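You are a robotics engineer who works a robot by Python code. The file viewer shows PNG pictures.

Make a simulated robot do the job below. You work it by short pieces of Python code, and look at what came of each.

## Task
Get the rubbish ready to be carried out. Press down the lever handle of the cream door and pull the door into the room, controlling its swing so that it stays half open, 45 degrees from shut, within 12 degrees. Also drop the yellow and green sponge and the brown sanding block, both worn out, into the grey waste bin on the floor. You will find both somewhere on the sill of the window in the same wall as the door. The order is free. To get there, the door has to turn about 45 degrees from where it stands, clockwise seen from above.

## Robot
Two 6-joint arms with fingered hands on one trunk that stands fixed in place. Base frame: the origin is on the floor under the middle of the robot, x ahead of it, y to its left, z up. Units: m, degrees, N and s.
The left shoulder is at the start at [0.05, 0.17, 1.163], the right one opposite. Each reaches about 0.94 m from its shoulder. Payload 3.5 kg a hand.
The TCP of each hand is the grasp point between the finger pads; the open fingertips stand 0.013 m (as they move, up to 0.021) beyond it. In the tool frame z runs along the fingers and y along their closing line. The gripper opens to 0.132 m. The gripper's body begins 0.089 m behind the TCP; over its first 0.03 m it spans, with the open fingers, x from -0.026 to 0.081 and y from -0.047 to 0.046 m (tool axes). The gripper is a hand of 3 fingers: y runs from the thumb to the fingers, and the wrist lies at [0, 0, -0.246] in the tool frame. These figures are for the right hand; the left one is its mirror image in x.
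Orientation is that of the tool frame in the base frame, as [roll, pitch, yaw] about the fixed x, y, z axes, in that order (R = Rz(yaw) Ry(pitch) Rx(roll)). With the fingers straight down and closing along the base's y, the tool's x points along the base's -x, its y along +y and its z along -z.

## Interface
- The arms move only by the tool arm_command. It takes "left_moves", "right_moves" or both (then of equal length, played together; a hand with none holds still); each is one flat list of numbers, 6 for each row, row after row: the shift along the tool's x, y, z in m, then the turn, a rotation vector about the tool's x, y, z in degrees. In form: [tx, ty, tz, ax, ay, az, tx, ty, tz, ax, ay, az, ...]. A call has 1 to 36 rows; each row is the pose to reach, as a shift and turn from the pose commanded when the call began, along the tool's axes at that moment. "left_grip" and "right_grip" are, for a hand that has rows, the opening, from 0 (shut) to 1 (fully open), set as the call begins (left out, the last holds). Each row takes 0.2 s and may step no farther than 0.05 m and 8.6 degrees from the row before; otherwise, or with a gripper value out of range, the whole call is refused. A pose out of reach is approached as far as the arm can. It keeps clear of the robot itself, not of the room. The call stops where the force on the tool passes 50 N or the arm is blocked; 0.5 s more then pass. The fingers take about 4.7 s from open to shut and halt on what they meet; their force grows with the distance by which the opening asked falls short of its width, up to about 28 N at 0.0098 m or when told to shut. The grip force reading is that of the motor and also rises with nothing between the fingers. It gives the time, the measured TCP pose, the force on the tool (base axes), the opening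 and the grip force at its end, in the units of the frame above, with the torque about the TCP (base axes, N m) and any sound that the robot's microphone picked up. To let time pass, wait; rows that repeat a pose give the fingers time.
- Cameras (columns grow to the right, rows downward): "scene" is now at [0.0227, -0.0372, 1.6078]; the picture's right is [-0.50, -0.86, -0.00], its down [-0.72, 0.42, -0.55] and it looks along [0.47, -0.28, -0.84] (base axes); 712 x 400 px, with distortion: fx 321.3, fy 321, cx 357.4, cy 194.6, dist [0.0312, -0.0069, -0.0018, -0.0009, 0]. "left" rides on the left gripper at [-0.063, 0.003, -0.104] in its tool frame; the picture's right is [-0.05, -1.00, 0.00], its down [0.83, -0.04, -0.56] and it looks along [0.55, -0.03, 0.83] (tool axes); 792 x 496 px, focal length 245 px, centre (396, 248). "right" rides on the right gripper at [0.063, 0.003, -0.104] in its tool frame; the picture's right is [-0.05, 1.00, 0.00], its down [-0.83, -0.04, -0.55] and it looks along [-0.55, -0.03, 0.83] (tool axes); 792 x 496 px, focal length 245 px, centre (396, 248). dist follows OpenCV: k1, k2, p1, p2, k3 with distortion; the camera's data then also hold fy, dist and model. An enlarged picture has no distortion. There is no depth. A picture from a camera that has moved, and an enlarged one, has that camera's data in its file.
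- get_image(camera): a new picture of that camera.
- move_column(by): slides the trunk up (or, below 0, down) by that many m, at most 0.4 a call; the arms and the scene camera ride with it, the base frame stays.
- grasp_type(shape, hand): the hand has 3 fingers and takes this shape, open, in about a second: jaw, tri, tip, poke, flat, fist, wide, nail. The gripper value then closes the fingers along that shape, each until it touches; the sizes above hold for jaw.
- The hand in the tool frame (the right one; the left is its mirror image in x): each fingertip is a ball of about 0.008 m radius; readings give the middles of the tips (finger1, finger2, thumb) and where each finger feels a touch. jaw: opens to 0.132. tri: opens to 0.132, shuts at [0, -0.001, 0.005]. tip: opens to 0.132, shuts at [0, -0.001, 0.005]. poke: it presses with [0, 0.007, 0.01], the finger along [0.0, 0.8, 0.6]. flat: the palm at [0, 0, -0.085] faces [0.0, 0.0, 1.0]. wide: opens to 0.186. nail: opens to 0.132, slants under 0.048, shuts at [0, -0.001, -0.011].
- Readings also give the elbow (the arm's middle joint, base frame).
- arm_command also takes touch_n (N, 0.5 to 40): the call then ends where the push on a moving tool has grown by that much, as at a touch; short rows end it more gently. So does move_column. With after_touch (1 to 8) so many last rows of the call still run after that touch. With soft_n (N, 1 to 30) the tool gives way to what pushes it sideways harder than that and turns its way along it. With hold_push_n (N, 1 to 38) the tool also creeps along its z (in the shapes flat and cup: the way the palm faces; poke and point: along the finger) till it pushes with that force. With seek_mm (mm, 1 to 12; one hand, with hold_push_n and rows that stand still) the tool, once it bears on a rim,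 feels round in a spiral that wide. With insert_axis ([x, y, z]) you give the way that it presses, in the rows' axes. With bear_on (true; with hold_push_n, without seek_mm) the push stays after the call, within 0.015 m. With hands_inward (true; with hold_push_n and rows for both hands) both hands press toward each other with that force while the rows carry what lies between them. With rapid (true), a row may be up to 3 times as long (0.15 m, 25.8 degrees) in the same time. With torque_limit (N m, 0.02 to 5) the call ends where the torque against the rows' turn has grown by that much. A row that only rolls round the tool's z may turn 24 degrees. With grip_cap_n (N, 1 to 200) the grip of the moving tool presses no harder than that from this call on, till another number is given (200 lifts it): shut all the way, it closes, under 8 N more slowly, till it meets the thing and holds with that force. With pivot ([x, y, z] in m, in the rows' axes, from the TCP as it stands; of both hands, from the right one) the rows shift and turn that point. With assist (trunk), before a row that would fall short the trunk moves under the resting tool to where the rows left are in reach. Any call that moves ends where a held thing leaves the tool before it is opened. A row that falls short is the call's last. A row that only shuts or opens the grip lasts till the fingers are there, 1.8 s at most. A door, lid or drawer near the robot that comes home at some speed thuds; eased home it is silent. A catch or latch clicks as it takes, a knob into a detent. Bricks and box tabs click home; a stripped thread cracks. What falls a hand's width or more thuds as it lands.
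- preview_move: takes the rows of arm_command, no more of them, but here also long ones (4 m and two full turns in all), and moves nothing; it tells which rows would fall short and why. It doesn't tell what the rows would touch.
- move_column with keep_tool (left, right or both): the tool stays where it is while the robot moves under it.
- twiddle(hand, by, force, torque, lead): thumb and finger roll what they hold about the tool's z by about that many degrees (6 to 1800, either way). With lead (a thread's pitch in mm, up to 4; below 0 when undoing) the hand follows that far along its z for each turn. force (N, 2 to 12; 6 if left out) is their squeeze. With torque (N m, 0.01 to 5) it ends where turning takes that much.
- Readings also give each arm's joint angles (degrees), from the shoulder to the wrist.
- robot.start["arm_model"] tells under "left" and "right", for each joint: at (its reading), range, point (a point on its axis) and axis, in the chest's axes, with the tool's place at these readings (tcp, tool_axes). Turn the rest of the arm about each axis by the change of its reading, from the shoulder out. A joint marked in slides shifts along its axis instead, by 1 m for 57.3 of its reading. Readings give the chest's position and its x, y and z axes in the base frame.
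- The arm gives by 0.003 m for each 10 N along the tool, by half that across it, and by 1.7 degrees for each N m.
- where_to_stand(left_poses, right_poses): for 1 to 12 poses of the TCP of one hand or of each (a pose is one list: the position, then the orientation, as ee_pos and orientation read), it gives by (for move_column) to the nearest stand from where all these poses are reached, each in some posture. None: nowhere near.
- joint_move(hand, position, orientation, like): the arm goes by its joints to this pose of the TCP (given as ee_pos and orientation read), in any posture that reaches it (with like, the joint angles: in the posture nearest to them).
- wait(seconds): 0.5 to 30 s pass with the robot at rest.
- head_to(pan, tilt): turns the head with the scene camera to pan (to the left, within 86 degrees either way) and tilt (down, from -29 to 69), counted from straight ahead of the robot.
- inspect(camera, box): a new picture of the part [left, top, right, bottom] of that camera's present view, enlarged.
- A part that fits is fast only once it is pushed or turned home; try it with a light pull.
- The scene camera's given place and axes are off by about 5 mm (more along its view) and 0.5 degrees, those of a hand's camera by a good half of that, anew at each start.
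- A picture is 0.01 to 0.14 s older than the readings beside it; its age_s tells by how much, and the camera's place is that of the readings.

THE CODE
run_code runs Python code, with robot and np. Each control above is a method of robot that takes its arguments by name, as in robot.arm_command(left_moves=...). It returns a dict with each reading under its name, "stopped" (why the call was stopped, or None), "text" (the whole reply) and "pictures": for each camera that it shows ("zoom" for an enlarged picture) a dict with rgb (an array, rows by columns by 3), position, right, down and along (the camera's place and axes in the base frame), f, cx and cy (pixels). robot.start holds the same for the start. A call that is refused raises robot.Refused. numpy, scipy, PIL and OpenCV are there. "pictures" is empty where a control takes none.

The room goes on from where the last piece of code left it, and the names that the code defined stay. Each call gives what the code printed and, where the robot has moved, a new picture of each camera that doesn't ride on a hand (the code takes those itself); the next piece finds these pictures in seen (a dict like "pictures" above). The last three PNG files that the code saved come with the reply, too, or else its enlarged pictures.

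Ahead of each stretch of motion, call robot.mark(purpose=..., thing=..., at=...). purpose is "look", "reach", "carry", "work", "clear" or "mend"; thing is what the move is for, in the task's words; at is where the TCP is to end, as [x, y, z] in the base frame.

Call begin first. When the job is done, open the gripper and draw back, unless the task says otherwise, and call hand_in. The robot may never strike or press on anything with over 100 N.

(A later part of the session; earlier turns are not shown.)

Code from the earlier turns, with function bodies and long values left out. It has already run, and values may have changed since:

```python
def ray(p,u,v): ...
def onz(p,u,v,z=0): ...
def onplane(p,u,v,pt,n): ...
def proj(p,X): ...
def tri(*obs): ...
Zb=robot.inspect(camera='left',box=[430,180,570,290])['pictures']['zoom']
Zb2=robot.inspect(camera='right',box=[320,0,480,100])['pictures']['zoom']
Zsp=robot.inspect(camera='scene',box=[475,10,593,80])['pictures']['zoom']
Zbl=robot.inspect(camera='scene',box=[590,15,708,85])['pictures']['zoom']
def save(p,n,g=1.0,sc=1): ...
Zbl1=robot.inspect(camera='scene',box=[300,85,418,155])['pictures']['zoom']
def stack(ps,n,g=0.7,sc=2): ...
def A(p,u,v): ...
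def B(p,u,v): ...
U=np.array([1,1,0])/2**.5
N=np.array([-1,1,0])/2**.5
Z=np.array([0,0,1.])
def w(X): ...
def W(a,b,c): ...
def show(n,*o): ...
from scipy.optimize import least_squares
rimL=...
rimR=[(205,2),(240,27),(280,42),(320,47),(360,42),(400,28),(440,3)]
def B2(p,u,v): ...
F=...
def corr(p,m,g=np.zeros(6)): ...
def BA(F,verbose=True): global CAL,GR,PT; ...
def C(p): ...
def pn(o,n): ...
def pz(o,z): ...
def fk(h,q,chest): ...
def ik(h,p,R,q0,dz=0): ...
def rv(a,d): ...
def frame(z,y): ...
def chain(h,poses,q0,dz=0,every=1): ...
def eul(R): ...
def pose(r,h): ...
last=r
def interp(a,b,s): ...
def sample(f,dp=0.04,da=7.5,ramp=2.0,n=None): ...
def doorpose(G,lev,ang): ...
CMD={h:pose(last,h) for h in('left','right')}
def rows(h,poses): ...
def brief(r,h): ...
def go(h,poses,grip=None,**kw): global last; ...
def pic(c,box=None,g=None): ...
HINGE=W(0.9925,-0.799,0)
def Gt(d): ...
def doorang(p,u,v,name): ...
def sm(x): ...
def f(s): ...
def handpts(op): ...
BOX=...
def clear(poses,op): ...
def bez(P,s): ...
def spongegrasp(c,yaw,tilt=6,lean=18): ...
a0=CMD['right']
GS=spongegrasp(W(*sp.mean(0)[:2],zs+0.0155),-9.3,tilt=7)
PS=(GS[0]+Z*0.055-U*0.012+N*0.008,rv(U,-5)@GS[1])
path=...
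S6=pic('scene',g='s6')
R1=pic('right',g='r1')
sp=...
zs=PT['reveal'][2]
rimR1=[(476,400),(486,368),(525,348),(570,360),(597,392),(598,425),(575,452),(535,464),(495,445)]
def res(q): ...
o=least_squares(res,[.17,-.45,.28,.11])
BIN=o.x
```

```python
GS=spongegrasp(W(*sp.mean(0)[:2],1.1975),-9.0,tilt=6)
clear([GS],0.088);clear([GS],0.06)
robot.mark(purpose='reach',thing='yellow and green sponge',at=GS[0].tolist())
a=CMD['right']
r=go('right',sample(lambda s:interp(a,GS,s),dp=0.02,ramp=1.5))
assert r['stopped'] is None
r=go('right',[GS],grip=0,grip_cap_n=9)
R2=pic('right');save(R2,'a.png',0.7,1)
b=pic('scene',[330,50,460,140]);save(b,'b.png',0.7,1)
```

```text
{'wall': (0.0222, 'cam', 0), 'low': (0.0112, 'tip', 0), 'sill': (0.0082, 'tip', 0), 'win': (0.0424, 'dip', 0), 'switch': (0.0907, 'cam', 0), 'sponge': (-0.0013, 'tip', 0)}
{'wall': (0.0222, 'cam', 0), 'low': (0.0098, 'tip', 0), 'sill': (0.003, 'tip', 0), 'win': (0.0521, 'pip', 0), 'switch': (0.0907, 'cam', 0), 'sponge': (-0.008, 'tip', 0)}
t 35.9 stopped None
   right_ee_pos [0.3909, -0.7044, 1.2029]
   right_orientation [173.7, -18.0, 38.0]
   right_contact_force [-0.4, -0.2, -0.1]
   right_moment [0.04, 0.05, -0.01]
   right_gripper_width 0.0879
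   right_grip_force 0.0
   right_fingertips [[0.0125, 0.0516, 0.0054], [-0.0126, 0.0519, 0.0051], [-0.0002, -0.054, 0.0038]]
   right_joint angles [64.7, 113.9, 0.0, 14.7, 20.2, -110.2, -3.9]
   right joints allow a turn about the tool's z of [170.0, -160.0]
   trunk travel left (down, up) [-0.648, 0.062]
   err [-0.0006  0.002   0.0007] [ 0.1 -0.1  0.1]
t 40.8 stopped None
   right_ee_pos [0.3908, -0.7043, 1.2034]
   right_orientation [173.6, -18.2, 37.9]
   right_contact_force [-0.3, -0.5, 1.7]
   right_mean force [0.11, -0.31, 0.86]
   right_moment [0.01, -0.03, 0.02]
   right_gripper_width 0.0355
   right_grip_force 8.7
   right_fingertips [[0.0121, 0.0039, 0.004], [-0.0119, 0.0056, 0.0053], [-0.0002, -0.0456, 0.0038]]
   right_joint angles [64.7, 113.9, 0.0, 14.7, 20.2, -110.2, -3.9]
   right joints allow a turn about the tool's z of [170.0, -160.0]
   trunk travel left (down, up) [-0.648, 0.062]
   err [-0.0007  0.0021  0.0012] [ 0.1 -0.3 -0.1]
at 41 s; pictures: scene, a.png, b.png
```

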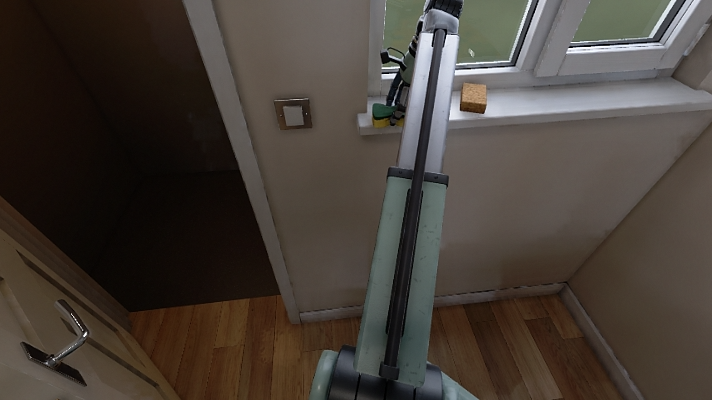

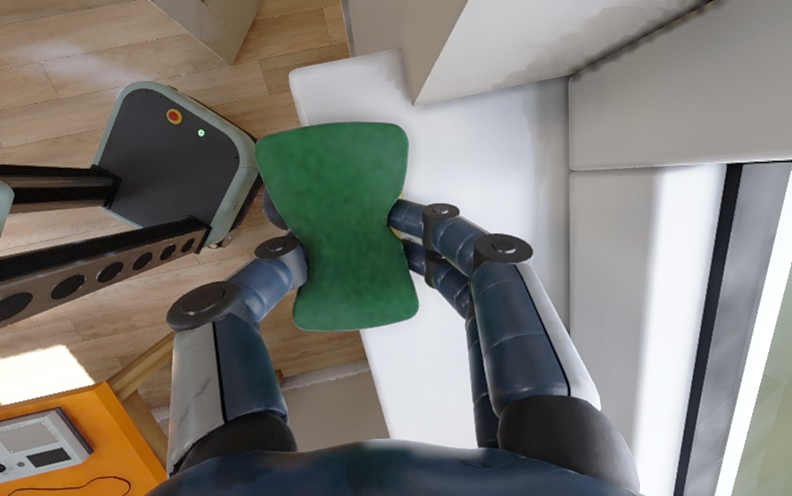

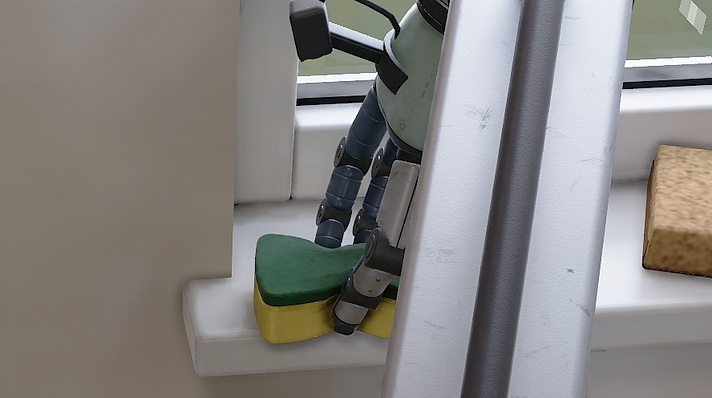

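```python
SH=np.array([0.05,-0.17,0]);rad=np.r_[BIN[:2],0]-SH;rad/=np.linalg.norm(rad);tan=np.cross(Z,rad)
def binpose(tilt,q7,off,q2=41,dz=0):
    z=-Z*np.cos(np.radians(tilt))-rad*np.sin(np.radians(tilt))
    R=frame(z,rad)@rv([0,0,1],q7)
    p=np.r_[BIN[:2],0]-R@np.array(off);wr=p-0.246*z
    h=np.linalg.norm((wr-SH)[:2]);p[2]=1.163+dz-h*np.tan(np.radians(90-q2))+0.246*z[2]
    return p,R
DS=binpose(10,10,[0.005,-0.015,0.005]);print(DS[0])
CH=np.array([0.0005,-0.001,1.162])
qa=ik('right',*GS,last['right_joint angles']);qd=ik('right',*DS,[70,41,0,6,0,-51,10])
q1=ik('right',GS[0]+Z*0.07+N*0.03,rv(U,-10)@GS[1],qa)
q2=ik('right',W(-.21,-.50,1.2),rv(U,-14)@GS[1],qa)
print(qa,q1,q2,qd)
path=sample(lambda s:fk('right',bez([qa,q1,q2,qd],s),CH),dp=0.045,ramp=3.5)
chain('right',path,qa,every=2)
print([w(p).round(3).tolist() for p,R in path[:9]])
clear(path,0.075)
print(robot.preview_move(right_moves=rows('right',path))['text'])
```

```text
[ 0.1502 -0.4633  0.5151]
[  64.6764  113.6785    0.       14.764    20.0606 -110.082    -4.0668] [  67.106   120.9041    0.       13.018    23.8931 -108.3081   -5.414 ] [  82.8418  128.4909    0.       -0.6367   30.909  -117.3492  -14.7215] [ 70.9669  40.9622   0.       6.7014  -0.2717 -50.9964   8.9747]
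0 [ 0.389 -0.705  1.208] [  64.9  114.3    0.    14.6   20.4 -110.    -4.2] step 1 
2 [ 0.354 -0.68   1.227] [  67.9  117.5    0.    12.1   22.7 -109.5   -5.7] step 2 
4 [ 0.301 -0.654  1.169] [  72.5  114.5    0.     8.    23.3 -106.    -7. ] step 3 
6 [ 0.275 -0.652  1.084] [  74.6  106.6    0.     5.9   21.5 -100.1   -6.3] step 4 
8 [ 0.259 -0.651  0.997] [ 75.3  97.6   0.    4.9  18.9 -93.4  -4.7] step 5 
10 [ 0.244 -0.644  0.911] [ 75.3  88.2   0.    4.6  15.9 -86.4  -2.8] step 5 
12 [ 0.23  -0.629  0.825] [ 74.9  78.7   0.    4.6  12.8 -79.4  -0.7] step 5 
14 [ 0.214 -0.603  0.742] [ 74.2  69.3   0.    4.9   9.7 -72.4   1.6] step 5 
16 [ 0.196 -0.568  0.663] [ 73.3  60.1   0.    5.3   6.5 -65.4   3.9] step 5 
18 [ 0.176 -0.524  0.59 ] [ 72.3  51.    0.    5.9   3.3 -58.6   6.3] step 5 
20 [ 0.157 -0.48   0.533] [ 71.3  43.5   0.    6.5   0.6 -52.9   8.3] step 3 
22 [ 0.15  -0.463  0.515] [ 71.   41.    0.    6.7  -0.3 -51.    9. ] step 1 
[[-0.223, -0.774, 1.208], [-0.225, -0.76, 1.221], [-0.231, -0.731, 1.227], [-0.24, -0.696, 1.206], [-0.25, -0.675, 1.169], [-0.259, -0.664, 1.127], [-0.266, -0.656, 1.084], [-0.273, -0.65, 1.041], [-0.278, -0.644, 0.997]]
{'wall': (0.0255, 'cam', 0), 'low': (0.0168, 'tip', 0), 'sill': (0.0118, 'tip', 0), 'win': (0.0515, 'pip', 0), 'switch': (0.0917, 'cam', 0), 'sponge': (-0.008, 'tip', 0)}
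right hand would fall short: row 18, 19, 20, 21, 22, 23 (row 18: the arm would meet the robot's body; short by 0.029 m and 1.0 degrees; no clear posture reaches the last pose from here; with assist the robot looks for a place from which the rows are in reach)
right fingertips at the last pose, as now bent (base frame): [[0.162, -0.463, 0.511], [0.139, -0.47, 0.51], [0.142, -0.417, 0.52]]
at 41 s; pictures: scene
```

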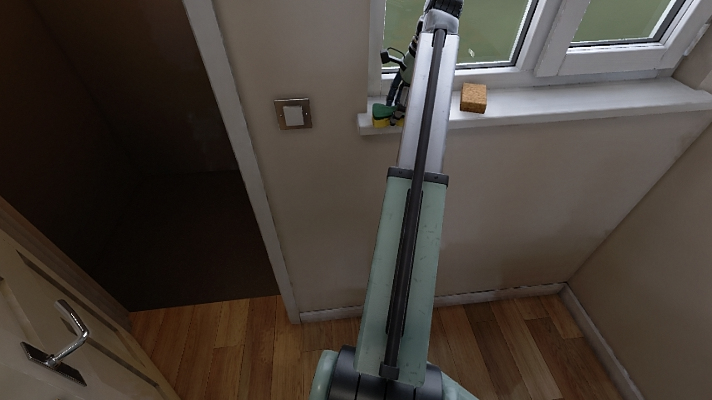

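```python
for q2_ in(58,60,62,64):
    DS=binpose(22,5,[0.005,-0.015,0.005],q2=q2_);qd=ik('right',*DS,[70,60,0,3,0,-80,5])
    path=sample(lambda s:fk('right',bez([qa,q1,q2,qd],s),CH),dp=0.045,ramp=3.5)
    print(DS[0],qd.round(1),robot.preview_move(right_moves=rows('right',path))['text'][:200])
print([w(p).round(3).tolist() for p,R in path[:9]])
print(robot.where_to_stand(right_poses=[[*(DS[0]-[0,0,0.4]).tolist(),*eul(DS[1]).tolist()]])['text'])
```

```text
[ 0.1516 -0.4636  0.6832] [ 70.6  58.    0.    3.1  -0.3 -80.    4.2] right hand would fall short: row 19, 20 (row 19: the arm would meet the robot's body; short by 0.003 m and 0.0 degrees; the last pose is in reach with the trunk moved by -0.05 m; with assist the robot
[ 0.1516 -0.4636  0.7024] [ 70.6  60.    0.    2.6  -0.3 -82.    4.2] every row is in reach
right fingertips at the last pose, as now bent (base frame): [[0.163, -0.462, 0.697], [0.14, -0.47, 0.696], [0.14, -0.42, 0.716]]
[ 0.1516 -0.4636  0.7207] [ 70.6  62.    0.    2.   -0.3 -84.    4.2] every row is in reach
right fingertips at the last pose, as now bent (base frame): [[0.163, -0.462, 0.716], [0.141, -0.47, 0.715], [0.14, -0.42, 0.735]]
[ 0.1516 -0.4636  0.7385] [ 70.6  64.    0.    1.6  -0.3 -86.    4.2] every row is in reach
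right fingertips at the last pose, as now bent (base frame): [[0.163, -0.462, 0.733], [0.14, -0.47, 0.733], [0.14, -0.42, 0.752]]
[[-0.223, -0.774, 1.208], [-0.225, -0.76, 1.221], [-0.229, -0.73, 1.229], [-0.235, -0.69, 1.216], [-0.24, -0.657, 1.187], [-0.244, -0.632, 1.15], [-0.247, -0.612, 1.109], [-0.248, -0.595, 1.068], [-0.249, -0.58, 1.026]]
by: -0.4
at 41 s; pictures: scene
```

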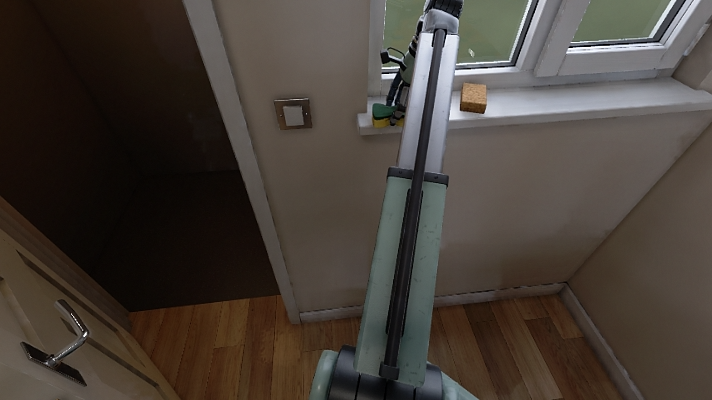

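```python
DS=binpose(22,0,[0.005,-0.015,0.005],q2=61);qd=ik('right',*DS,[70,60,0,3,0,-80,5])
path=sample(lambda s:fk('right',bez([qa,q1,q2,qd],s),CH),dp=0.045,ramp=3.5)
robot.mark(purpose='carry',thing='yellow and green sponge',at=(DS[0]-[0,0,0.39]).tolist())
r=go('right',path)
R3=pic('right');save(R3,'a.png',0.6,2)
print(proj(C(R3),[[BIN[0]+BIN[3]*np.cos(t),BIN[1]+BIN[3]*np.sin(t),BIN[2]] for t in np.arange(4)*np.pi/2])*2)
L5=pic('left');save(L5,'b.png',0.6,1)
```

```text
t 45.0 stopped None
   right_ee_pos [0.1518, -0.4624, 0.7134]
   right_orientation [-158.2, -0.1, 20.1]
   right_contact_force [0.5, -0.9, -0.9]
   right_moment [-0.02, 0.01, -0.01]
   right_gripper_width 0.0293
   right_grip_force 8.9
   right_fingertips [[0.0121, 0.0015, 0.005], [-0.012, 0.0039, 0.0046], [0.0003, -0.0443, 0.0041]]
   right_joint angles [70.7, 61.4, 0.0, 2.1, -0.2, -83.1, -0.8]
   right joints allow a turn about the tool's z of [170.0, -170.0]
   trunk travel left (down, up) [-0.648, 0.062]
   err [-0.0012  0.0012  0.002 ] [-0.2 -0.2 -0.2]
[[1025.7832   77.0391]
 [ 843.4503  188.2335]
 [ 903.0766  346.6272]
 [1072.9884  281.5752]]
at 45 s; pictures: scene, a.png, b.png
```

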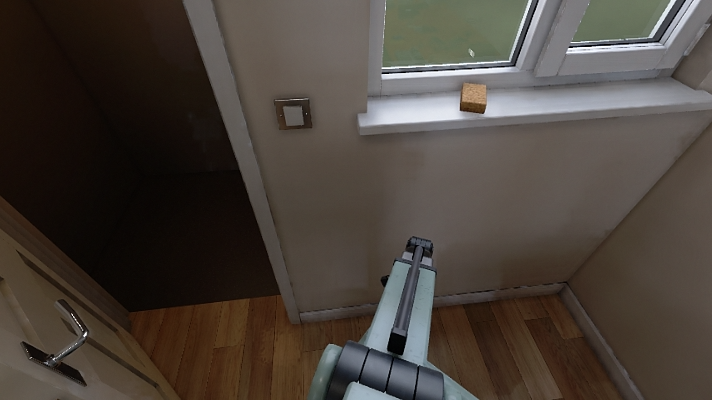

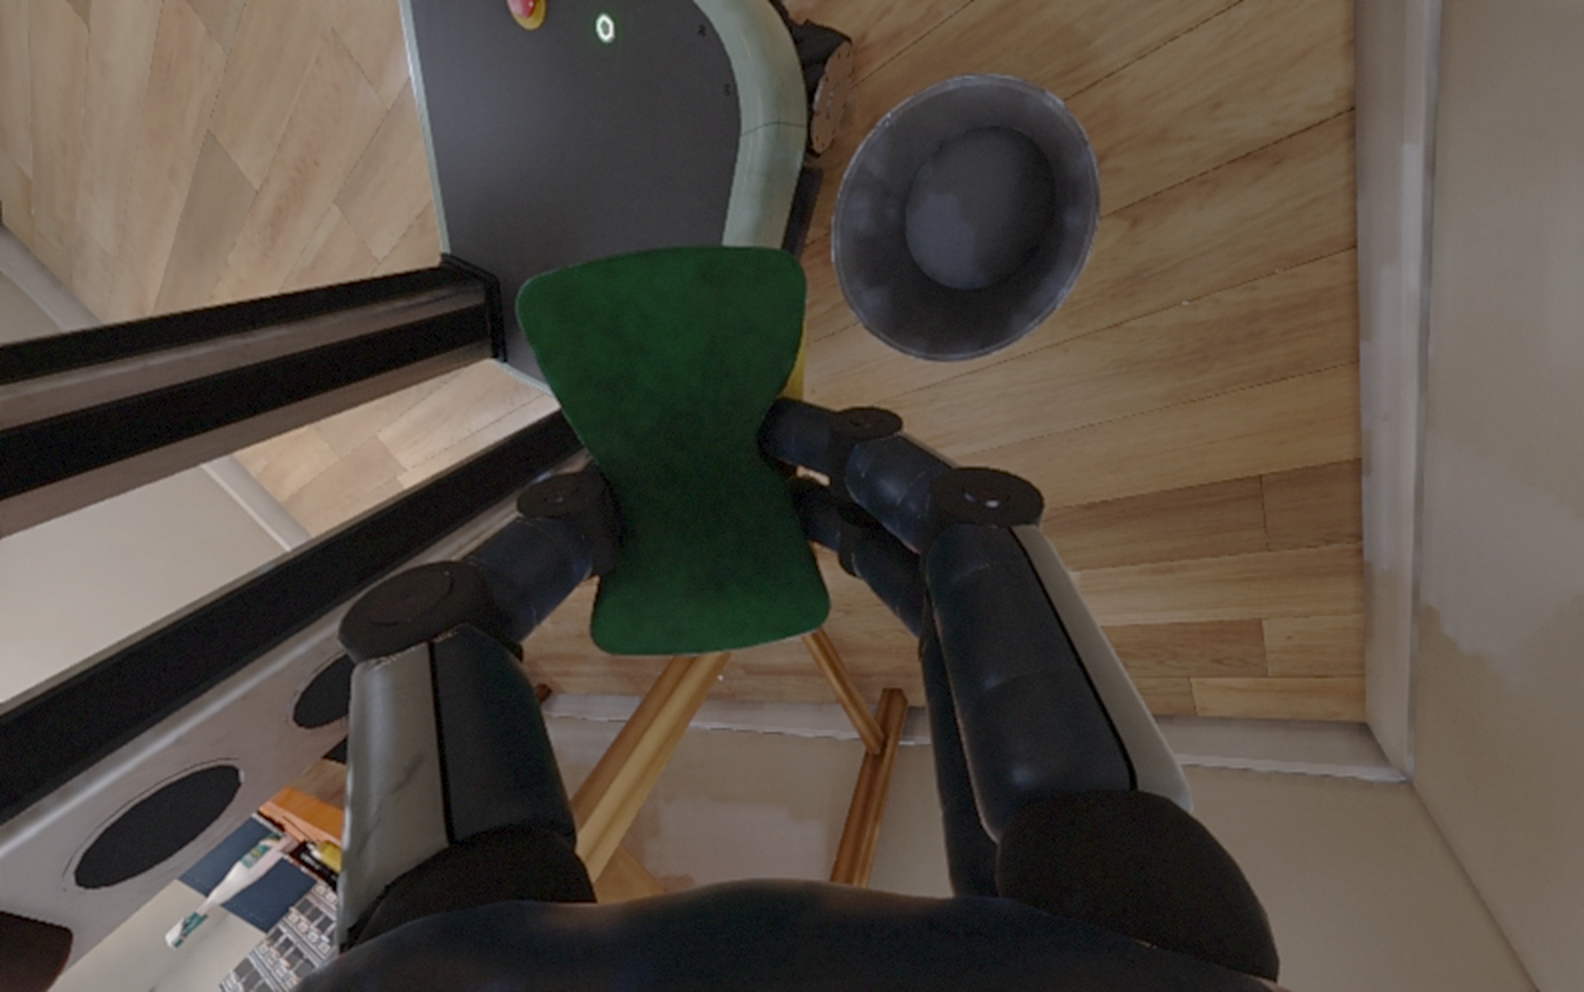

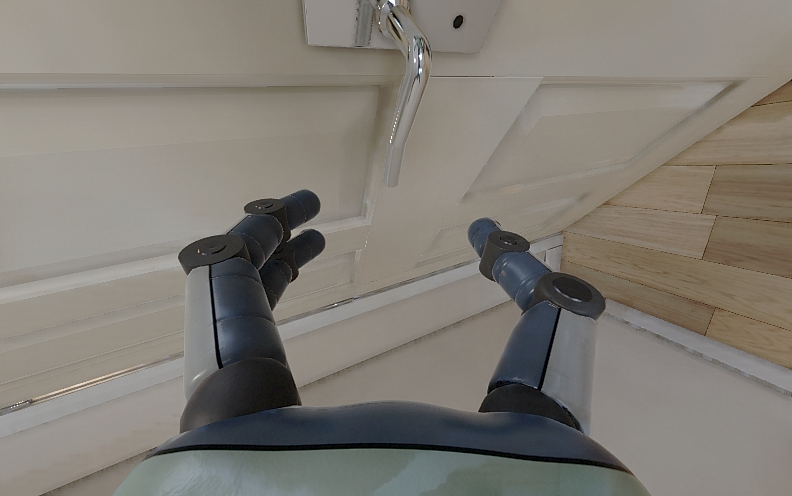

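```python
DZ=0
def column(by):
    global last,DZ
    r=robot.move_column(by=by);last=r;brief(r,'right');print('   left',r['left_ee_pos'],r['left_contact_force'],r['chest position'])
    DZ+=by
    for h in CMD: CMD[h]=(CMD[h][0]+Z*by,CMD[h][1]) if r['stopped'] is None else pose(r,h)
    return r
r=column(-0.39)
assert r['stopped'] is None
robot.mark(purpose='clear',thing='yellow and green sponge',at=CMD['right'][0].tolist())
r=go('right',[CMD['right']],grip=0.72)
R4=pic('right');save(R4,'a.png',0.6,1)
```

```text
t 49.9 stopped None
   right_ee_pos [0.1512, -0.4621, 0.3256]
   right_orientation [-158.2, -0.1, 20.1]
   right_contact_force [0.7, -0.2, -0.2]
   right_moment [0.02, 0.02, 0.04]
   right_gripper_width 0.0293
   right_grip_force 9.0
   right_fingertips [[0.0121, 0.0015, 0.005], [-0.012, 0.0039, 0.0046], [0.0003, -0.0443, 0.0041]]
   right_joint angles [70.7, 61.1, 0.0, 2.2, -0.2, -82.9, -0.8]
   trunk travel left (down, up) [-0.258, 0.452]
   left [0.5824, 0.2937, 0.6794] [-0.1, 0.9, -0.1] [-0.0002, 0.0005, 0.7752]
t 51.1 stopped None
   right_ee_pos [0.1512, -0.462, 0.3252]
   right_orientation [-158.2, -0.1, 20.1]
   right_contact_force [0.7, -0.2, 0.2]
   right_mean force [-0.14, -0.04, -0.2]
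   right_moment [0.0, 0.03, -0.02]
   right_gripper_width 0.0942
   right_grip_force 0.1
   right_fingertips [[0.012, 0.0565, 0.0056], [-0.0119, 0.0561, 0.0052], [-0.0004, -0.0569, 0.004]]
   right_joint angles [70.7, 61.1, 0.0, 2.2, -0.2, -82.9, -0.8]
   right joints allow a turn about the tool's z of [170.0, -170.0]
   trunk travel left (down, up) [-0.258, 0.452]
   heard thud
   err [-0.0018  0.0016  0.0038] [-0.2 -0.2 -0.2]
at 51 s; pictures: scene, a.png
```

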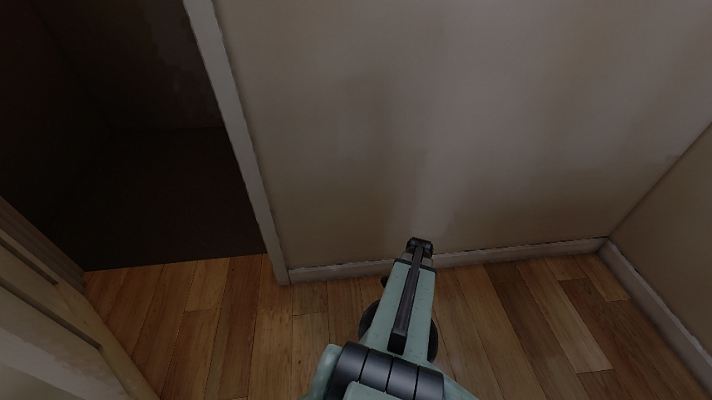

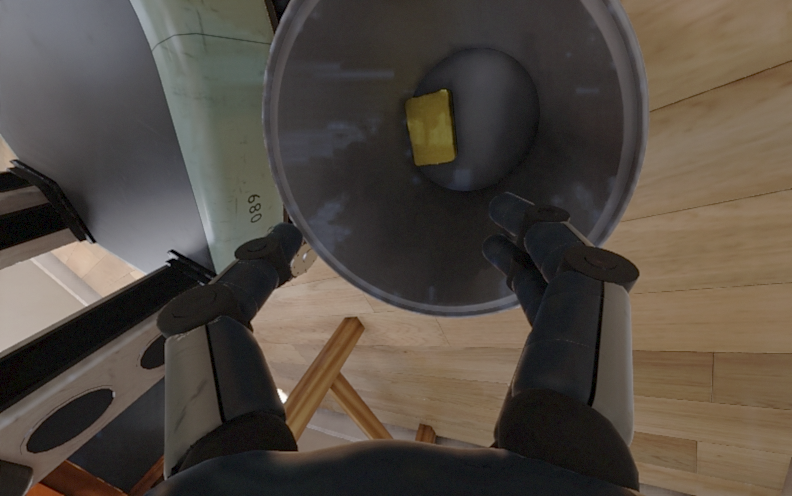

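```python
def blockgrasp(c,yaw,el=58):
    S=rv(Z,yaw)@N;Lx=rv(Z,yaw)@U
    z=-S*np.cos(np.radians(el))-Z*np.sin(np.radians(el));R=frame(z,-Lx)
    return c+S*0.003-z*0.005,R
GB=blockgrasp(W(-.451,-.816,1.1825+0.0165),-21.3)
PB=(GB[0]-GB[1][:,2]*0.06,GB[1])
robot.mark(purpose='reach',thing='brown sanding block',at=PB[0].tolist())
r=column(0.39)
qs=ik('right',*CMD['right'],r['right_joint angles']);qp=ik('right',*PB,[75,115,0,13,0,-80,90])
qm=ik('right',PB[0]+N*0.2+U*0.05+Z*0.06,PB[1],qp)
print(qs,qm,qp)
path=sample(lambda s:fk('right',bez([qs,qm,qp],s),CH),dp=0.046,da=8,ramp=2.5)
chain('right',path+[GB],qs,every=3)
BOX['sponge']=([-.50,-.88,1.18],[-.40,-.755,1.212])
clear(path,0.095);clear([GB],0.085)
print([w(p).round(3).tolist() for p,R in path[-8:]])
print(robot.preview_move(right_moves=rows('right',path+[GB]))['text'])
```

```text
t 57.7 stopped None
   right_ee_pos [0.1521, -0.4625, 0.7134]
   right_orientation [-158.2, -0.1, 20.1]
   right_contact_force [0.1, -0.5, 0.4]
   right_moment [-0.04, -0.01, -0.04]
   right_gripper_width 0.0945
   right_grip_force 0.0
   right_fingertips [[0.012, 0.0565, 0.0056], [-0.0119, 0.0561, 0.0052], [-0.0004, -0.0569, 0.004]]
   right_joint angles [70.7, 61.6, 0.0, 2.1, -0.2, -83.3, -0.7]
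   trunk travel left (down, up) [-0.648, 0.062]
   left [0.5824, 0.2942, 1.0682] [-0.7, -0.1, 0.7] [-0.0008, 0.0001, 1.159]
[ 70.4512  60.9946   0.       2.3245  -0.2655 -83.0296  -0.6149] [  85.0266  132.2382    0.        6.6325    9.9923 -101.4841   75.9735] [ 76.2031 116.9941   0.      13.8043   5.2446 -85.4333  81.1659]
0 [ 0.155 -0.471  0.716] [ 70.6  61.9   0.    2.4  -0.1 -83.3   0.4] step 1 
3 [ 0.174 -0.554  0.789] [ 73.   73.7   0.    3.2   1.5 -86.2  13.2] step 5 
6 [ 0.185 -0.636  0.892] [ 75.5  87.1   0.    4.3   3.4 -89.3  28.4] step 5 
9 [ 0.187 -0.699  1.009] [ 77.7  99.8   0.    5.6   5.  -91.7  43.7] step 5 
12 [ 0.187 -0.746  1.132] [ 79.3 111.4   0.    7.5   6.3 -92.9  59.3] step 5 
15 [ 0.203 -0.801  1.25 ] [ 78.9 119.6   0.   10.9   6.6 -90.7  75.7] step 6 
18 [ 0.243 -0.862  1.254] [ 76.2 117.    0.   13.8   5.2 -85.4  81.2] step 1 
19 [ 0.256 -0.891  1.203] [ 75.7 111.9   0.   14.2   5.  -80.3  81.2] step 5 
{'wall': (0.1871, 'cam', 6), 'low': (0.0619, 'tip', 18), 'sill': (0.0407, 'tip', 14), 'win': (0.0763, 'tip', 18), 'switch': (0.2622, 'cam', 8), 'sponge': (0.0235, 'tip', 18)}
{'wall': (0.2118, 'w3', 0), 'low': (0.0099, 'tip', 0), 'sill': (0.0016, 'tip', 0), 'win': (0.0485, 'tip', 0), 'switch': (0.289, 'w3', 0), 'sponge': (-0.01, 'dip', 0)}
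[[-0.385, -0.649, 1.091], [-0.395, -0.66, 1.132], [-0.405, -0.671, 1.174], [-0.414, -0.686, 1.215], [-0.423, -0.71, 1.25], [-0.432, -0.748, 1.263], [-0.436, -0.773, 1.258], [-0.437, -0.781, 1.254]]
every row is in reach
right fingertips at the last pose, as now bent (base frame): [[0.209, -0.924, 1.208], [0.201, -0.906, 1.195], [0.308, -0.869, 1.202]]
at 58 s; pictures: scene
```

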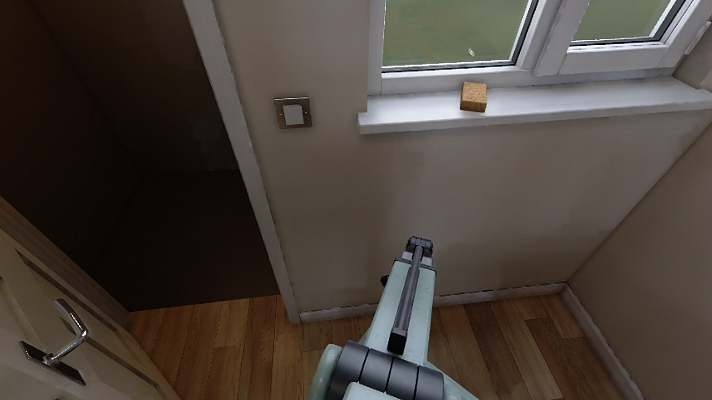

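```python
GB=blockgrasp(W(-.451,-.816,1.1825+0.0165),-21.3,el=62)
PB=(GB[0]-GB[1][:,2]*0.06,GB[1]);qp=ik('right',*PB,qp)
qm=ik('right',PB[0]+N*0.22+U*0.055+Z*0.06,PB[1],qp)
path=sample(lambda s:fk('right',bez([qs,qm,qp],s),CH),dp=0.046,da=8,ramp=4)
clear(path,0.095);print(qp,ik('right',*GB,qp))
pv=robot.preview_move(right_moves=rows('right',path+[GB]))['text'];assert pv.startswith('every'),pv
robot.mark(purpose='reach',thing='brown sanding block',at=PB[0].tolist())
r=go('right',path,grip=0.082/0.132)
R5=pic('right',g='r5');save(R5,'a.png',0.7,2)
bl=np.array([pz(A(Zbl,*q),1.211) for q in[(538,432),(908,552),(1003,275),(661,170)]])
print(proj(C(R5),[W(*x) for x in bl])*2)
```

```text
{'wall': (0.189, 'cam', 7), 'low': (0.064, 'tip', 20), 'sill': (0.043, 'cam', 11), 'win': (0.0729, 'tip', 20), 'switch': (0.2643, 'cam', 9), 'sponge': (0.0263, 'tip', 20)}
[ 75.8977 117.0988   0.      15.0338   4.4885 -89.4688  81.4735] [ 75.4746 112.0917   0.      15.2167   4.3122 -84.447   81.4731]
t 62.4 stopped None
   right_ee_pos [0.2445, -0.8657, 1.2584]
   right_orientation [-180.0, -27.6, -65.8]
   right_contact_force [-0.8, 0.5, 0.5]
   right_moment [-0.03, -0.02, 0.03]
   right_gripper_width 0.0812
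   right_grip_force 0.1
   right_fingertips [[0.0117, 0.0483, 0.0054], [-0.0119, 0.0494, 0.0055], [-0.0002, -0.0497, 0.0031]]
   right_joint angles [75.9, 117.6, 0.0, 15.2, 4.5, -90.2, 81.2]
   right joints allow a turn about the tool's z of [90.0, -250.0]
   trunk travel left (down, up) [-0.648, 0.062]
   err [-0.0001 -0.0005  0.002 ] [0.4 0.2 0.5]
[[706.5347 526.3256]
 [880.2474 519.1999]
 [876.0592 195.3466]
 [693.0858 203.4963]]
at 62 s; pictures: scene, a.png
```

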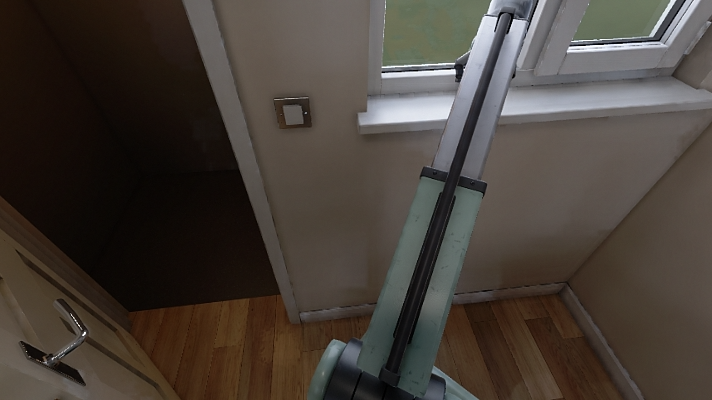

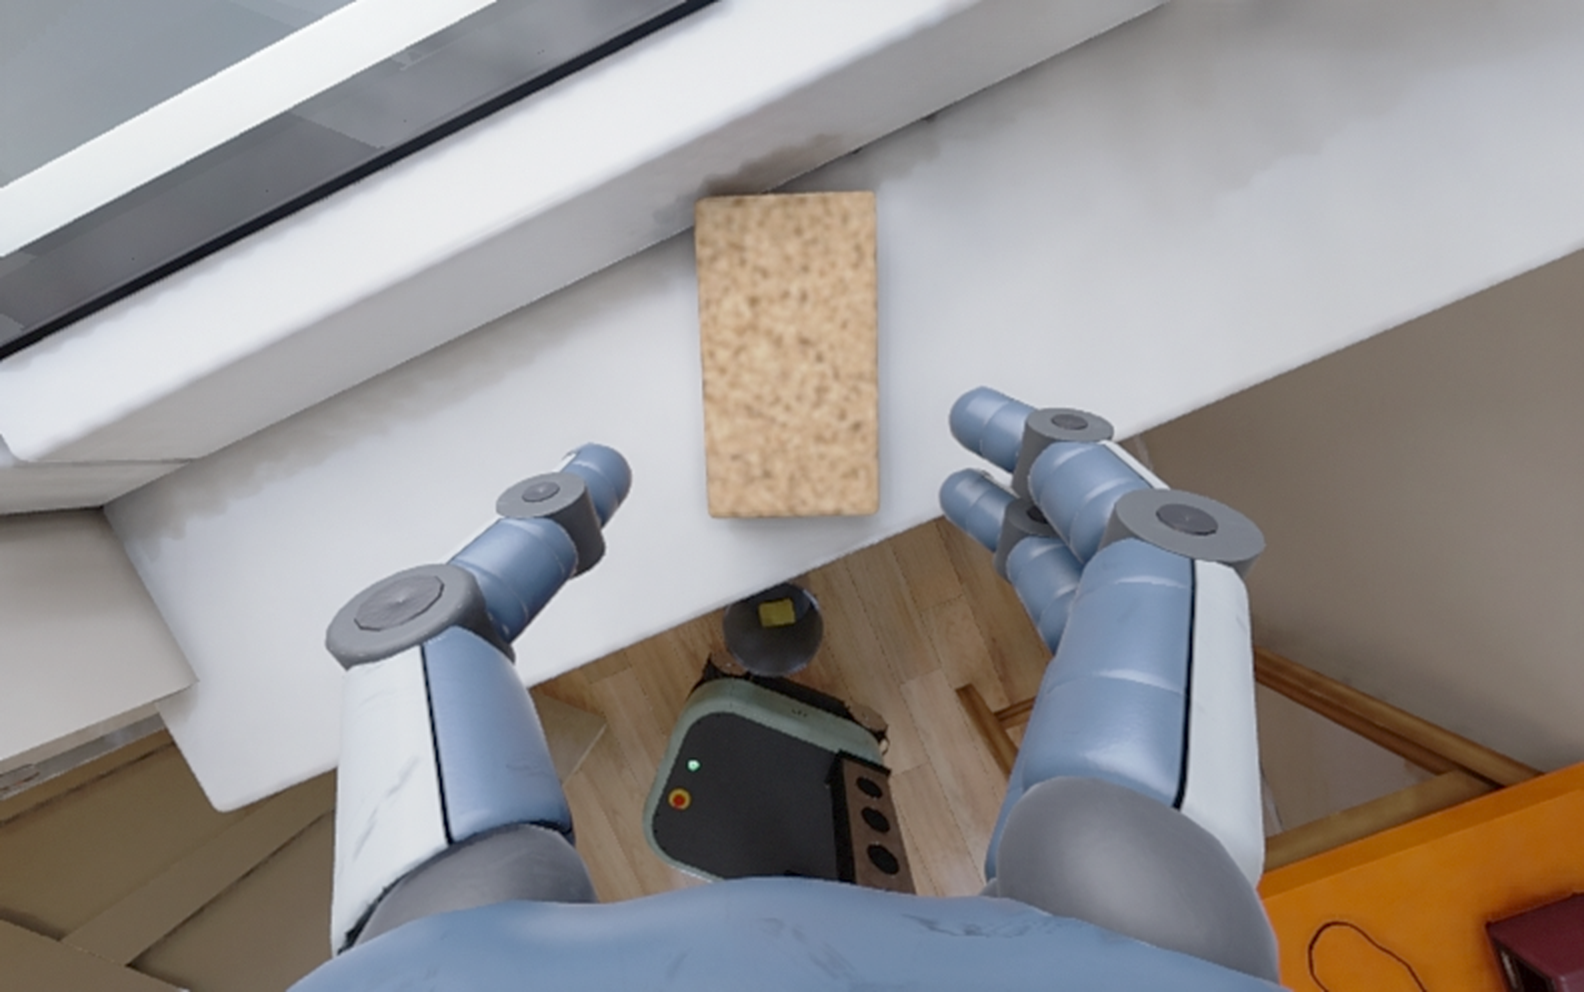

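```python
bl=np.array([w(tri(A(C(Zbl),*a),A(C(R5),*b))[0]) for a,b in zip([(538,432),(908,552),(1003,275),(661,170)],[(710,517),(878,513),(875,191),(696,199)])]);print(bl,bl.mean(0))
GB=blockgrasp(W(*bl.mean(0)[:2],1.1825+0.0162),-21.3,el=62);GB=(GB[0]+GB[1][:,1]*0.004,GB[1])
robot.mark(purpose='reach',thing='brown sanding block',at=GB[0].tolist())
a=CMD['right']
r=go('right',sample(lambda s:interp(a,GB,s),dp=0.02,ramp=1.5))
assert r['stopped'] is None and np.linalg.norm(r['right_contact_force'])<4
r=go('right',[GB],grip=0,grip_cap_n=16)
R6=pic('right');save(R6,'a.png',0.7,1)
```

```text
[[-0.4045 -0.78    1.2094]
 [-0.4602 -0.7577  1.21  ]
 [-0.4993 -0.8564  1.2103]
 [-0.4442 -0.8785  1.21  ]] [-0.452  -0.8181  1.2099]
t 63.7 stopped None
   right_ee_pos [0.2512, -0.8942, 1.2055]
   right_orientation [-180.0, -27.6, -65.8]
   right_contact_force [0.0, 0.8, -0.7]
   right_moment [0.0, 0.01, 0.0]
   right_gripper_width 0.0812
   right_grip_force 0.1
   right_fingertips [[0.0117, 0.0483, 0.0054], [-0.0119, 0.0494, 0.0055], [-0.0002, -0.0497, 0.0031]]
   right_joint angles [75.9, 112.5, 0.0, 15.5, 4.6, -85.2, 80.7]
   right joints allow a turn about the tool's z of [90.0, -250.0]
   trunk travel left (down, up) [-0.648, 0.062]
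   err [-0.0019  0.0007  0.0024] [0.4 0.2 0.5]
t 65.5 stopped None
   right_ee_pos [0.2513, -0.8941, 1.2057]
   right_orientation [179.9, -27.6, -65.8]
   right_contact_force [0.9, -0.7, -0.7]
   right_mean force [-0.17, -0.03, 0.13]
   right_moment [-0.04, 0.02, -0.01]
   right_gripper_width 0.0563
   right_grip_force 15.8
   right_fingertips [[0.0123, 0.0341, 0.005], [-0.0119, 0.0348, 0.005], [0.0002, -0.0386, 0.0034]]
   right_touch [[0.0127, 0.0301, 0.0055], [-0.0111, 0.0291, 0.0052], [-0.0002, -0.0323, 0.0039]]
   right_joint angles [75.9, 112.5, 0.0, 15.5, 4.6, -85.1, 80.7]
   right joints allow a turn about the tool's z of [90.0, -250.0]
   trunk travel left (down, up) [-0.648, 0.062]
   err [-0.0018  0.0008  0.0026] [0.3 0.2 0.5]
at 66 s; pictures: scene, a.png
```

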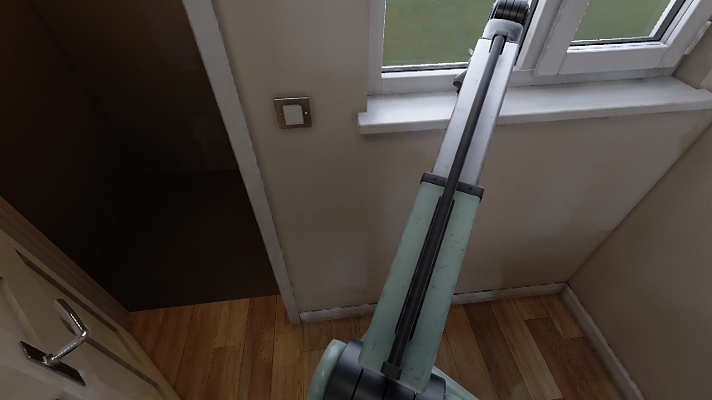

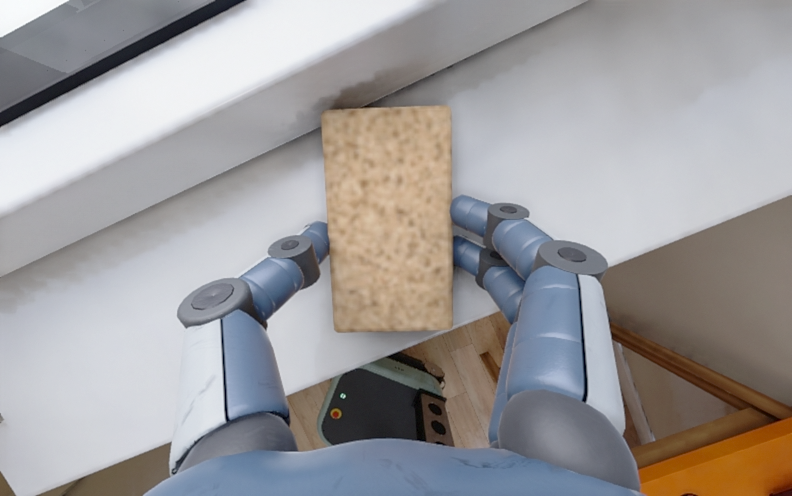

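```python
pm,Rm=pose(last,'right')
corn=[Rm.T@(W(x[0],x[1],zz)-pm) for x in bl for zz in(1.183,1.21)]
DB=binpose(20,35,[0.002,-0.002,0.008],q2=61);qd=ik('right',*DB,[70,60,0,3,0,-80,35])
qa=ik('right',*GB,qp)
q1=ik('right',GB[0]+Z*0.085+N*0.03+U*0.01,GB[1],qa)
q2=ik('right',GB[0]+N*0.34+U*0.1+Z*0.04,GB[1],qa)
path=sample(lambda s:fk('right',bez([qa,q1,q2,qd],s),CH),dp=0.045,ramp=4)
chain('right',path,qa,every=4)
lo,hi=BOX['sill']
cl=[min(np.linalg.norm(w(p+R@c)-np.clip(w(p+R@c),lo,hi)) for c in corn) for p,R in path];print(np.round(cl,3))
pv=robot.preview_move(right_moves=rows('right',path))['text'];assert pv.startswith('every'),pv
assert min(cl[2:])>0.025
robot.mark(purpose='carry',thing='brown sanding block',at=(DB[0]-[0,0,0.4]).tolist())
r=go('right',path)
R7=pic('right');save(R7,'a.png',0.6,1)
```

```text
0 [ 0.252 -0.893  1.208] [ 75.9 112.4   0.   15.4   4.5 -84.8  81.1] step 0 
4 [ 0.188 -0.798  1.232] [ 80.1 118.4   0.   11.1   6.4 -93.6  76.1] step 3 
8 [ 0.155 -0.695  1.093] [ 81.8 109.4   0.    4.9   6.9 -95.8  63.6] step 3 
12 [ 0.16  -0.614  0.933] [ 78.7  91.9   0.    2.    4.8 -91.6  51.3] step 5 
16 [ 0.16  -0.512  0.785] [ 73.3  71.6   0.    1.    1.7 -84.9  40. ] step 5 
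20 [ 0.151 -0.451  0.72 ] [ 70.2  61.    0.    1.   -0.1 -81.   34.6] step 1 
[0.002 0.016 0.032 0.038 0.024 0.014 0.039 0.064 0.101 0.143 0.187 0.231
 0.276 0.32  0.365 0.409 0.447 0.48  0.504 0.519 0.524]
Traceback (most recent call last):
  File "code29", line 12, in <module>
    assert min(cl[2:])>0.025
           ^^^^^^^^^^^^^^^^^
AssertionError
at 66 s; pictures: scene
```

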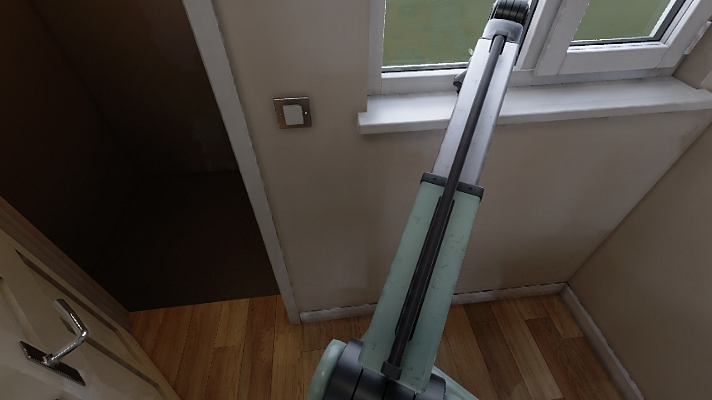

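```python
q1=ik('right',GB[0]+Z*0.10+N*0.04+U*0.015,GB[1],qa)
q2=ik('right',GB[0]+N*0.36+U*0.17+Z*0.07,GB[1],qa)
path=sample(lambda s:fk('right',bez([qa,q1,q2,qd],s),CH),dp=0.045,ramp=4)
chain('right',path,qa,every=4)
cl=[min(np.linalg.norm(w(p+R@c)-np.clip(w(p+R@c),lo,hi)) for c in corn) for p,R in path];print(np.round(cl,3))
pv=robot.preview_move(right_moves=rows('right',path))['text'];assert pv.startswith('every'),pv
assert min(cl[2:])>0.025
robot.mark(purpose='carry',thing='brown sanding block',at=(DB[0]-[0,0,0.4]).tolist())
r=go('right',path)
R7=pic('right');save(R7,'a.png',0.6,1)
```

```text
0 [ 0.252 -0.893  1.208] [ 75.9 112.4   0.   15.4   4.5 -84.8  81.2] step 0 
4 [ 0.209 -0.795  1.263] [ 77.8 120.8   0.   11.8   5.5 -94.8  79. ] step 3 
8 [ 0.177 -0.678  1.146] [ 78.6 115.6   0.    4.9   5.7 -99.9  68.3] step 3 
12 [ 0.175 -0.612  0.981] [ 76.4  98.1   0.    1.8   4.  -95.5  55.6] step 5 
16 [ 0.168 -0.531  0.824] [ 73.   77.1   0.    0.9   1.7 -87.7  43.3] step 5 
20 [ 0.152 -0.455  0.724] [ 70.3  61.7   0.    1.   -0.1 -81.3  35. ] step 2 
21 [ 0.151 -0.451  0.72 ] [ 70.2  61.    0.    1.   -0.1 -81.   34.6] step 1 
[0.002 0.016 0.036 0.053 0.056 0.04  0.036 0.055 0.074 0.105 0.143 0.185
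 0.229 0.273 0.317 0.362 0.407 0.445 0.479 0.504 0.519 0.524]
t 70.3 stopped None
   right_ee_pos [0.1493, -0.4498, 0.7245]
   right_orientation [-163.7, 11.4, -13.2]
   right_contact_force [0.8, -0.1, -1.1]
   right_moment [0.0, 0.02, -0.02]
   right_gripper_width 0.0563
   right_grip_force 16.1
   right_fingertips [[0.0123, 0.0341, 0.005], [-0.0119, 0.0348, 0.005], [0.0002, -0.0386, 0.0034]]
   right_touch [[0.012, 0.0306, 0.0047], [-0.0106, 0.0286, 0.0044], [-0.0004, -0.0324, 0.0032]]
   right_joint angles [70.3, 61.8, 0.0, 0.7, -0.3, -81.7, 34.6]
   right joints allow a turn about the tool's z of [130.0, -200.0]
   trunk travel left (down, up) [-0.648, 0.062]
   err [-0.0014  0.0012  0.0048] [-0.3  0.2 -0.1]
at 70 s; pictures: scene, a.png
```

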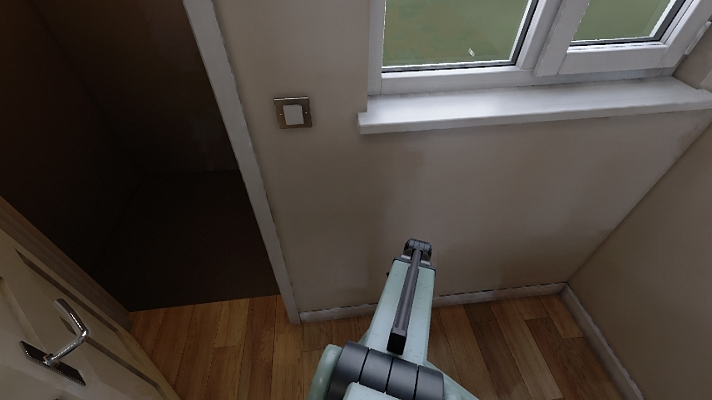

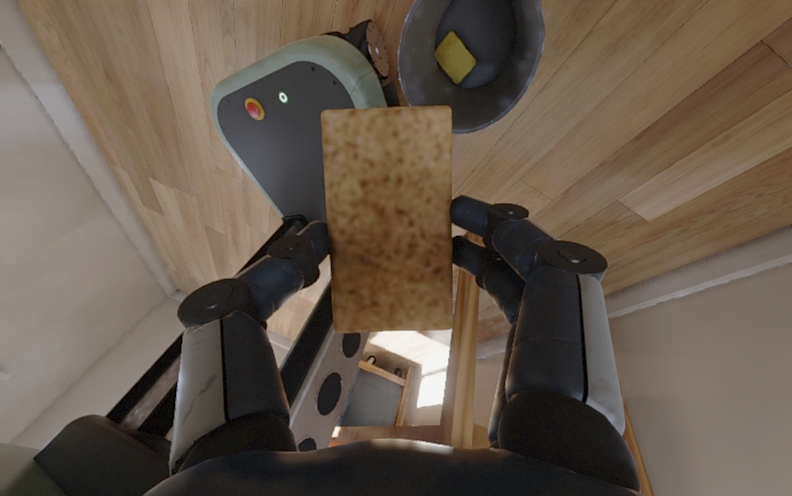

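```python
r=column(-0.40)
assert r['stopped'] is None
robot.mark(purpose='clear',thing='brown sanding block',at=CMD['right'][0].tolist())
r=go('right',[CMD['right']],grip=0.85)
R8=pic('right');save(R8,'a.png',0.6,1)
```

```text
t 75.3 stopped None
   right_ee_pos [0.1486, -0.4505, 0.3244]
   right_orientation [-163.7, 11.4, -13.2]
   right_contact_force [0.1, 0.6, -0.8]
   right_moment [-0.02, 0.05, 0.0]
   right_gripper_width 0.0563
   right_grip_force 16.0
   right_fingertips [[0.0123, 0.0341, 0.005], [-0.0119, 0.0348, 0.005], [0.0002, -0.0386, 0.0034]]
   right_touch [[0.012, 0.0299, 0.0047], [-0.0117, 0.0292, 0.0041], [0.0001, -0.0317, 0.0037]]
   right_joint angles [70.3, 61.5, 0.0, 0.8, -0.3, -81.3, 34.6]
   trunk travel left (down, up) [-0.248, 0.462]
   left [0.5823, 0.2944, 0.6682] [-0.3, -0.1, -0.2] [-0.0009, -0.0008, 0.7618]
t 76.9 stopped None
   right_ee_pos [0.1486, -0.4506, 0.3241]
   right_orientation [-163.7, 11.4, -13.2]
   right_contact_force [-0.6, 0.4, -0.9]
   right_mean force [-0.02, 0.15, 0.08]
   right_moment [0.02, 0.01, -0.01]
   right_gripper_width 0.111
   right_grip_force 0.0
   right_fingertips [[0.0118, 0.0646, 0.0049], [-0.0124, 0.0639, 0.0054], [-0.0003, -0.0649, 0.0041]]
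   right_joint angles [70.3, 61.4, 0.0, 0.8, -0.3, -81.3, 34.6]
   right joints allow a turn about the tool's z of [130.0, -200.0]
   trunk travel left (down, up) [-0.248, 0.462]
   heard thud
   err [-0.0021  0.0004  0.0044] [-0.3  0.2 -0.1]
at 77 s; pictures: scene, a.png
```

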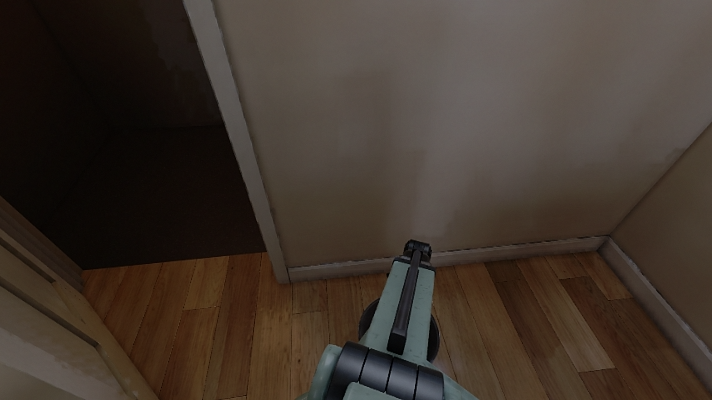

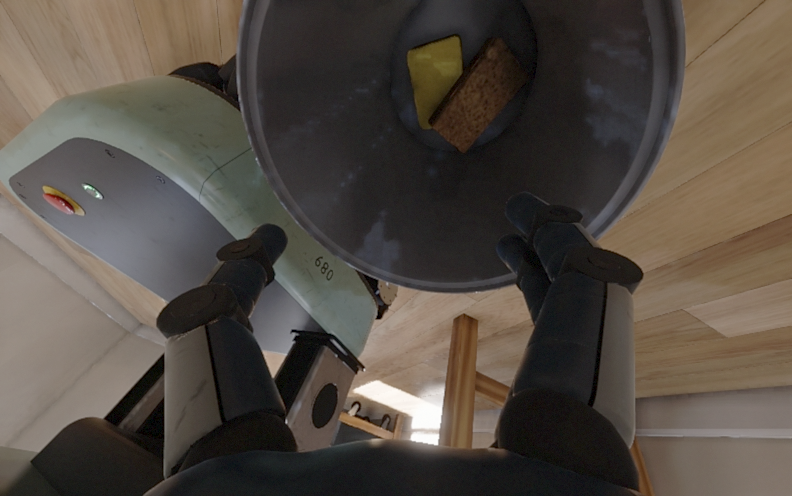

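```python
robot.mark(purpose='clear',thing='grey waste bin',at=(CMD['right'][0]+Z*0.2).tolist())
r=column(0.2)
R9=pic('right');save(R9,'a.png',0.6,1)
L9=pic('left');save(L9,'b.png',0.6,2)
for a_ in(44,45.8,48):
    print(a_,(proj(C(L9),[HINGE+rv(Z,-a_)@(PT[n]-HINGE) for n in('key','plBL','plTL','dstile')])*2).round(0).tolist())
```

```text
t 80.3 stopped None
   right_ee_pos [0.1507, -0.451, 0.5222]
   right_orientation [-163.7, 11.4, -13.2]
   right_contact_force [-0.4, -0.9, 0.3]
   right_moment [0.0, 0.0, -0.02]
   right_gripper_width 0.1111
   right_grip_force 0.1
   right_fingertips [[0.0118, 0.0646, 0.0049], [-0.0124, 0.0639, 0.0054], [-0.0003, -0.0649, 0.0041]]
   right_joint angles [70.3, 61.5, 0.0, 0.8, -0.2, -81.3, 34.6]
   trunk travel left (down, up) [-0.448, 0.262]
   left [0.5825, 0.2937, 0.867] [0.8, -0.6, 0.5] [-0.0008, 0.0002, 0.9624]
44 [[236.0, -60.0], [422.0, 45.0], [-383.0, -10.0], [1496.0, 145.0]]
45.8 [[230.0, -21.0], [427.0, 82.0], [-444.0, 41.0], [1516.0, 157.0]]
48 [[225.0, 41.0], [437.0, 136.0], [-524.0, 122.0], [1539.0, 174.0]]
at 80 s; pictures: scene, a.png, b.png
```

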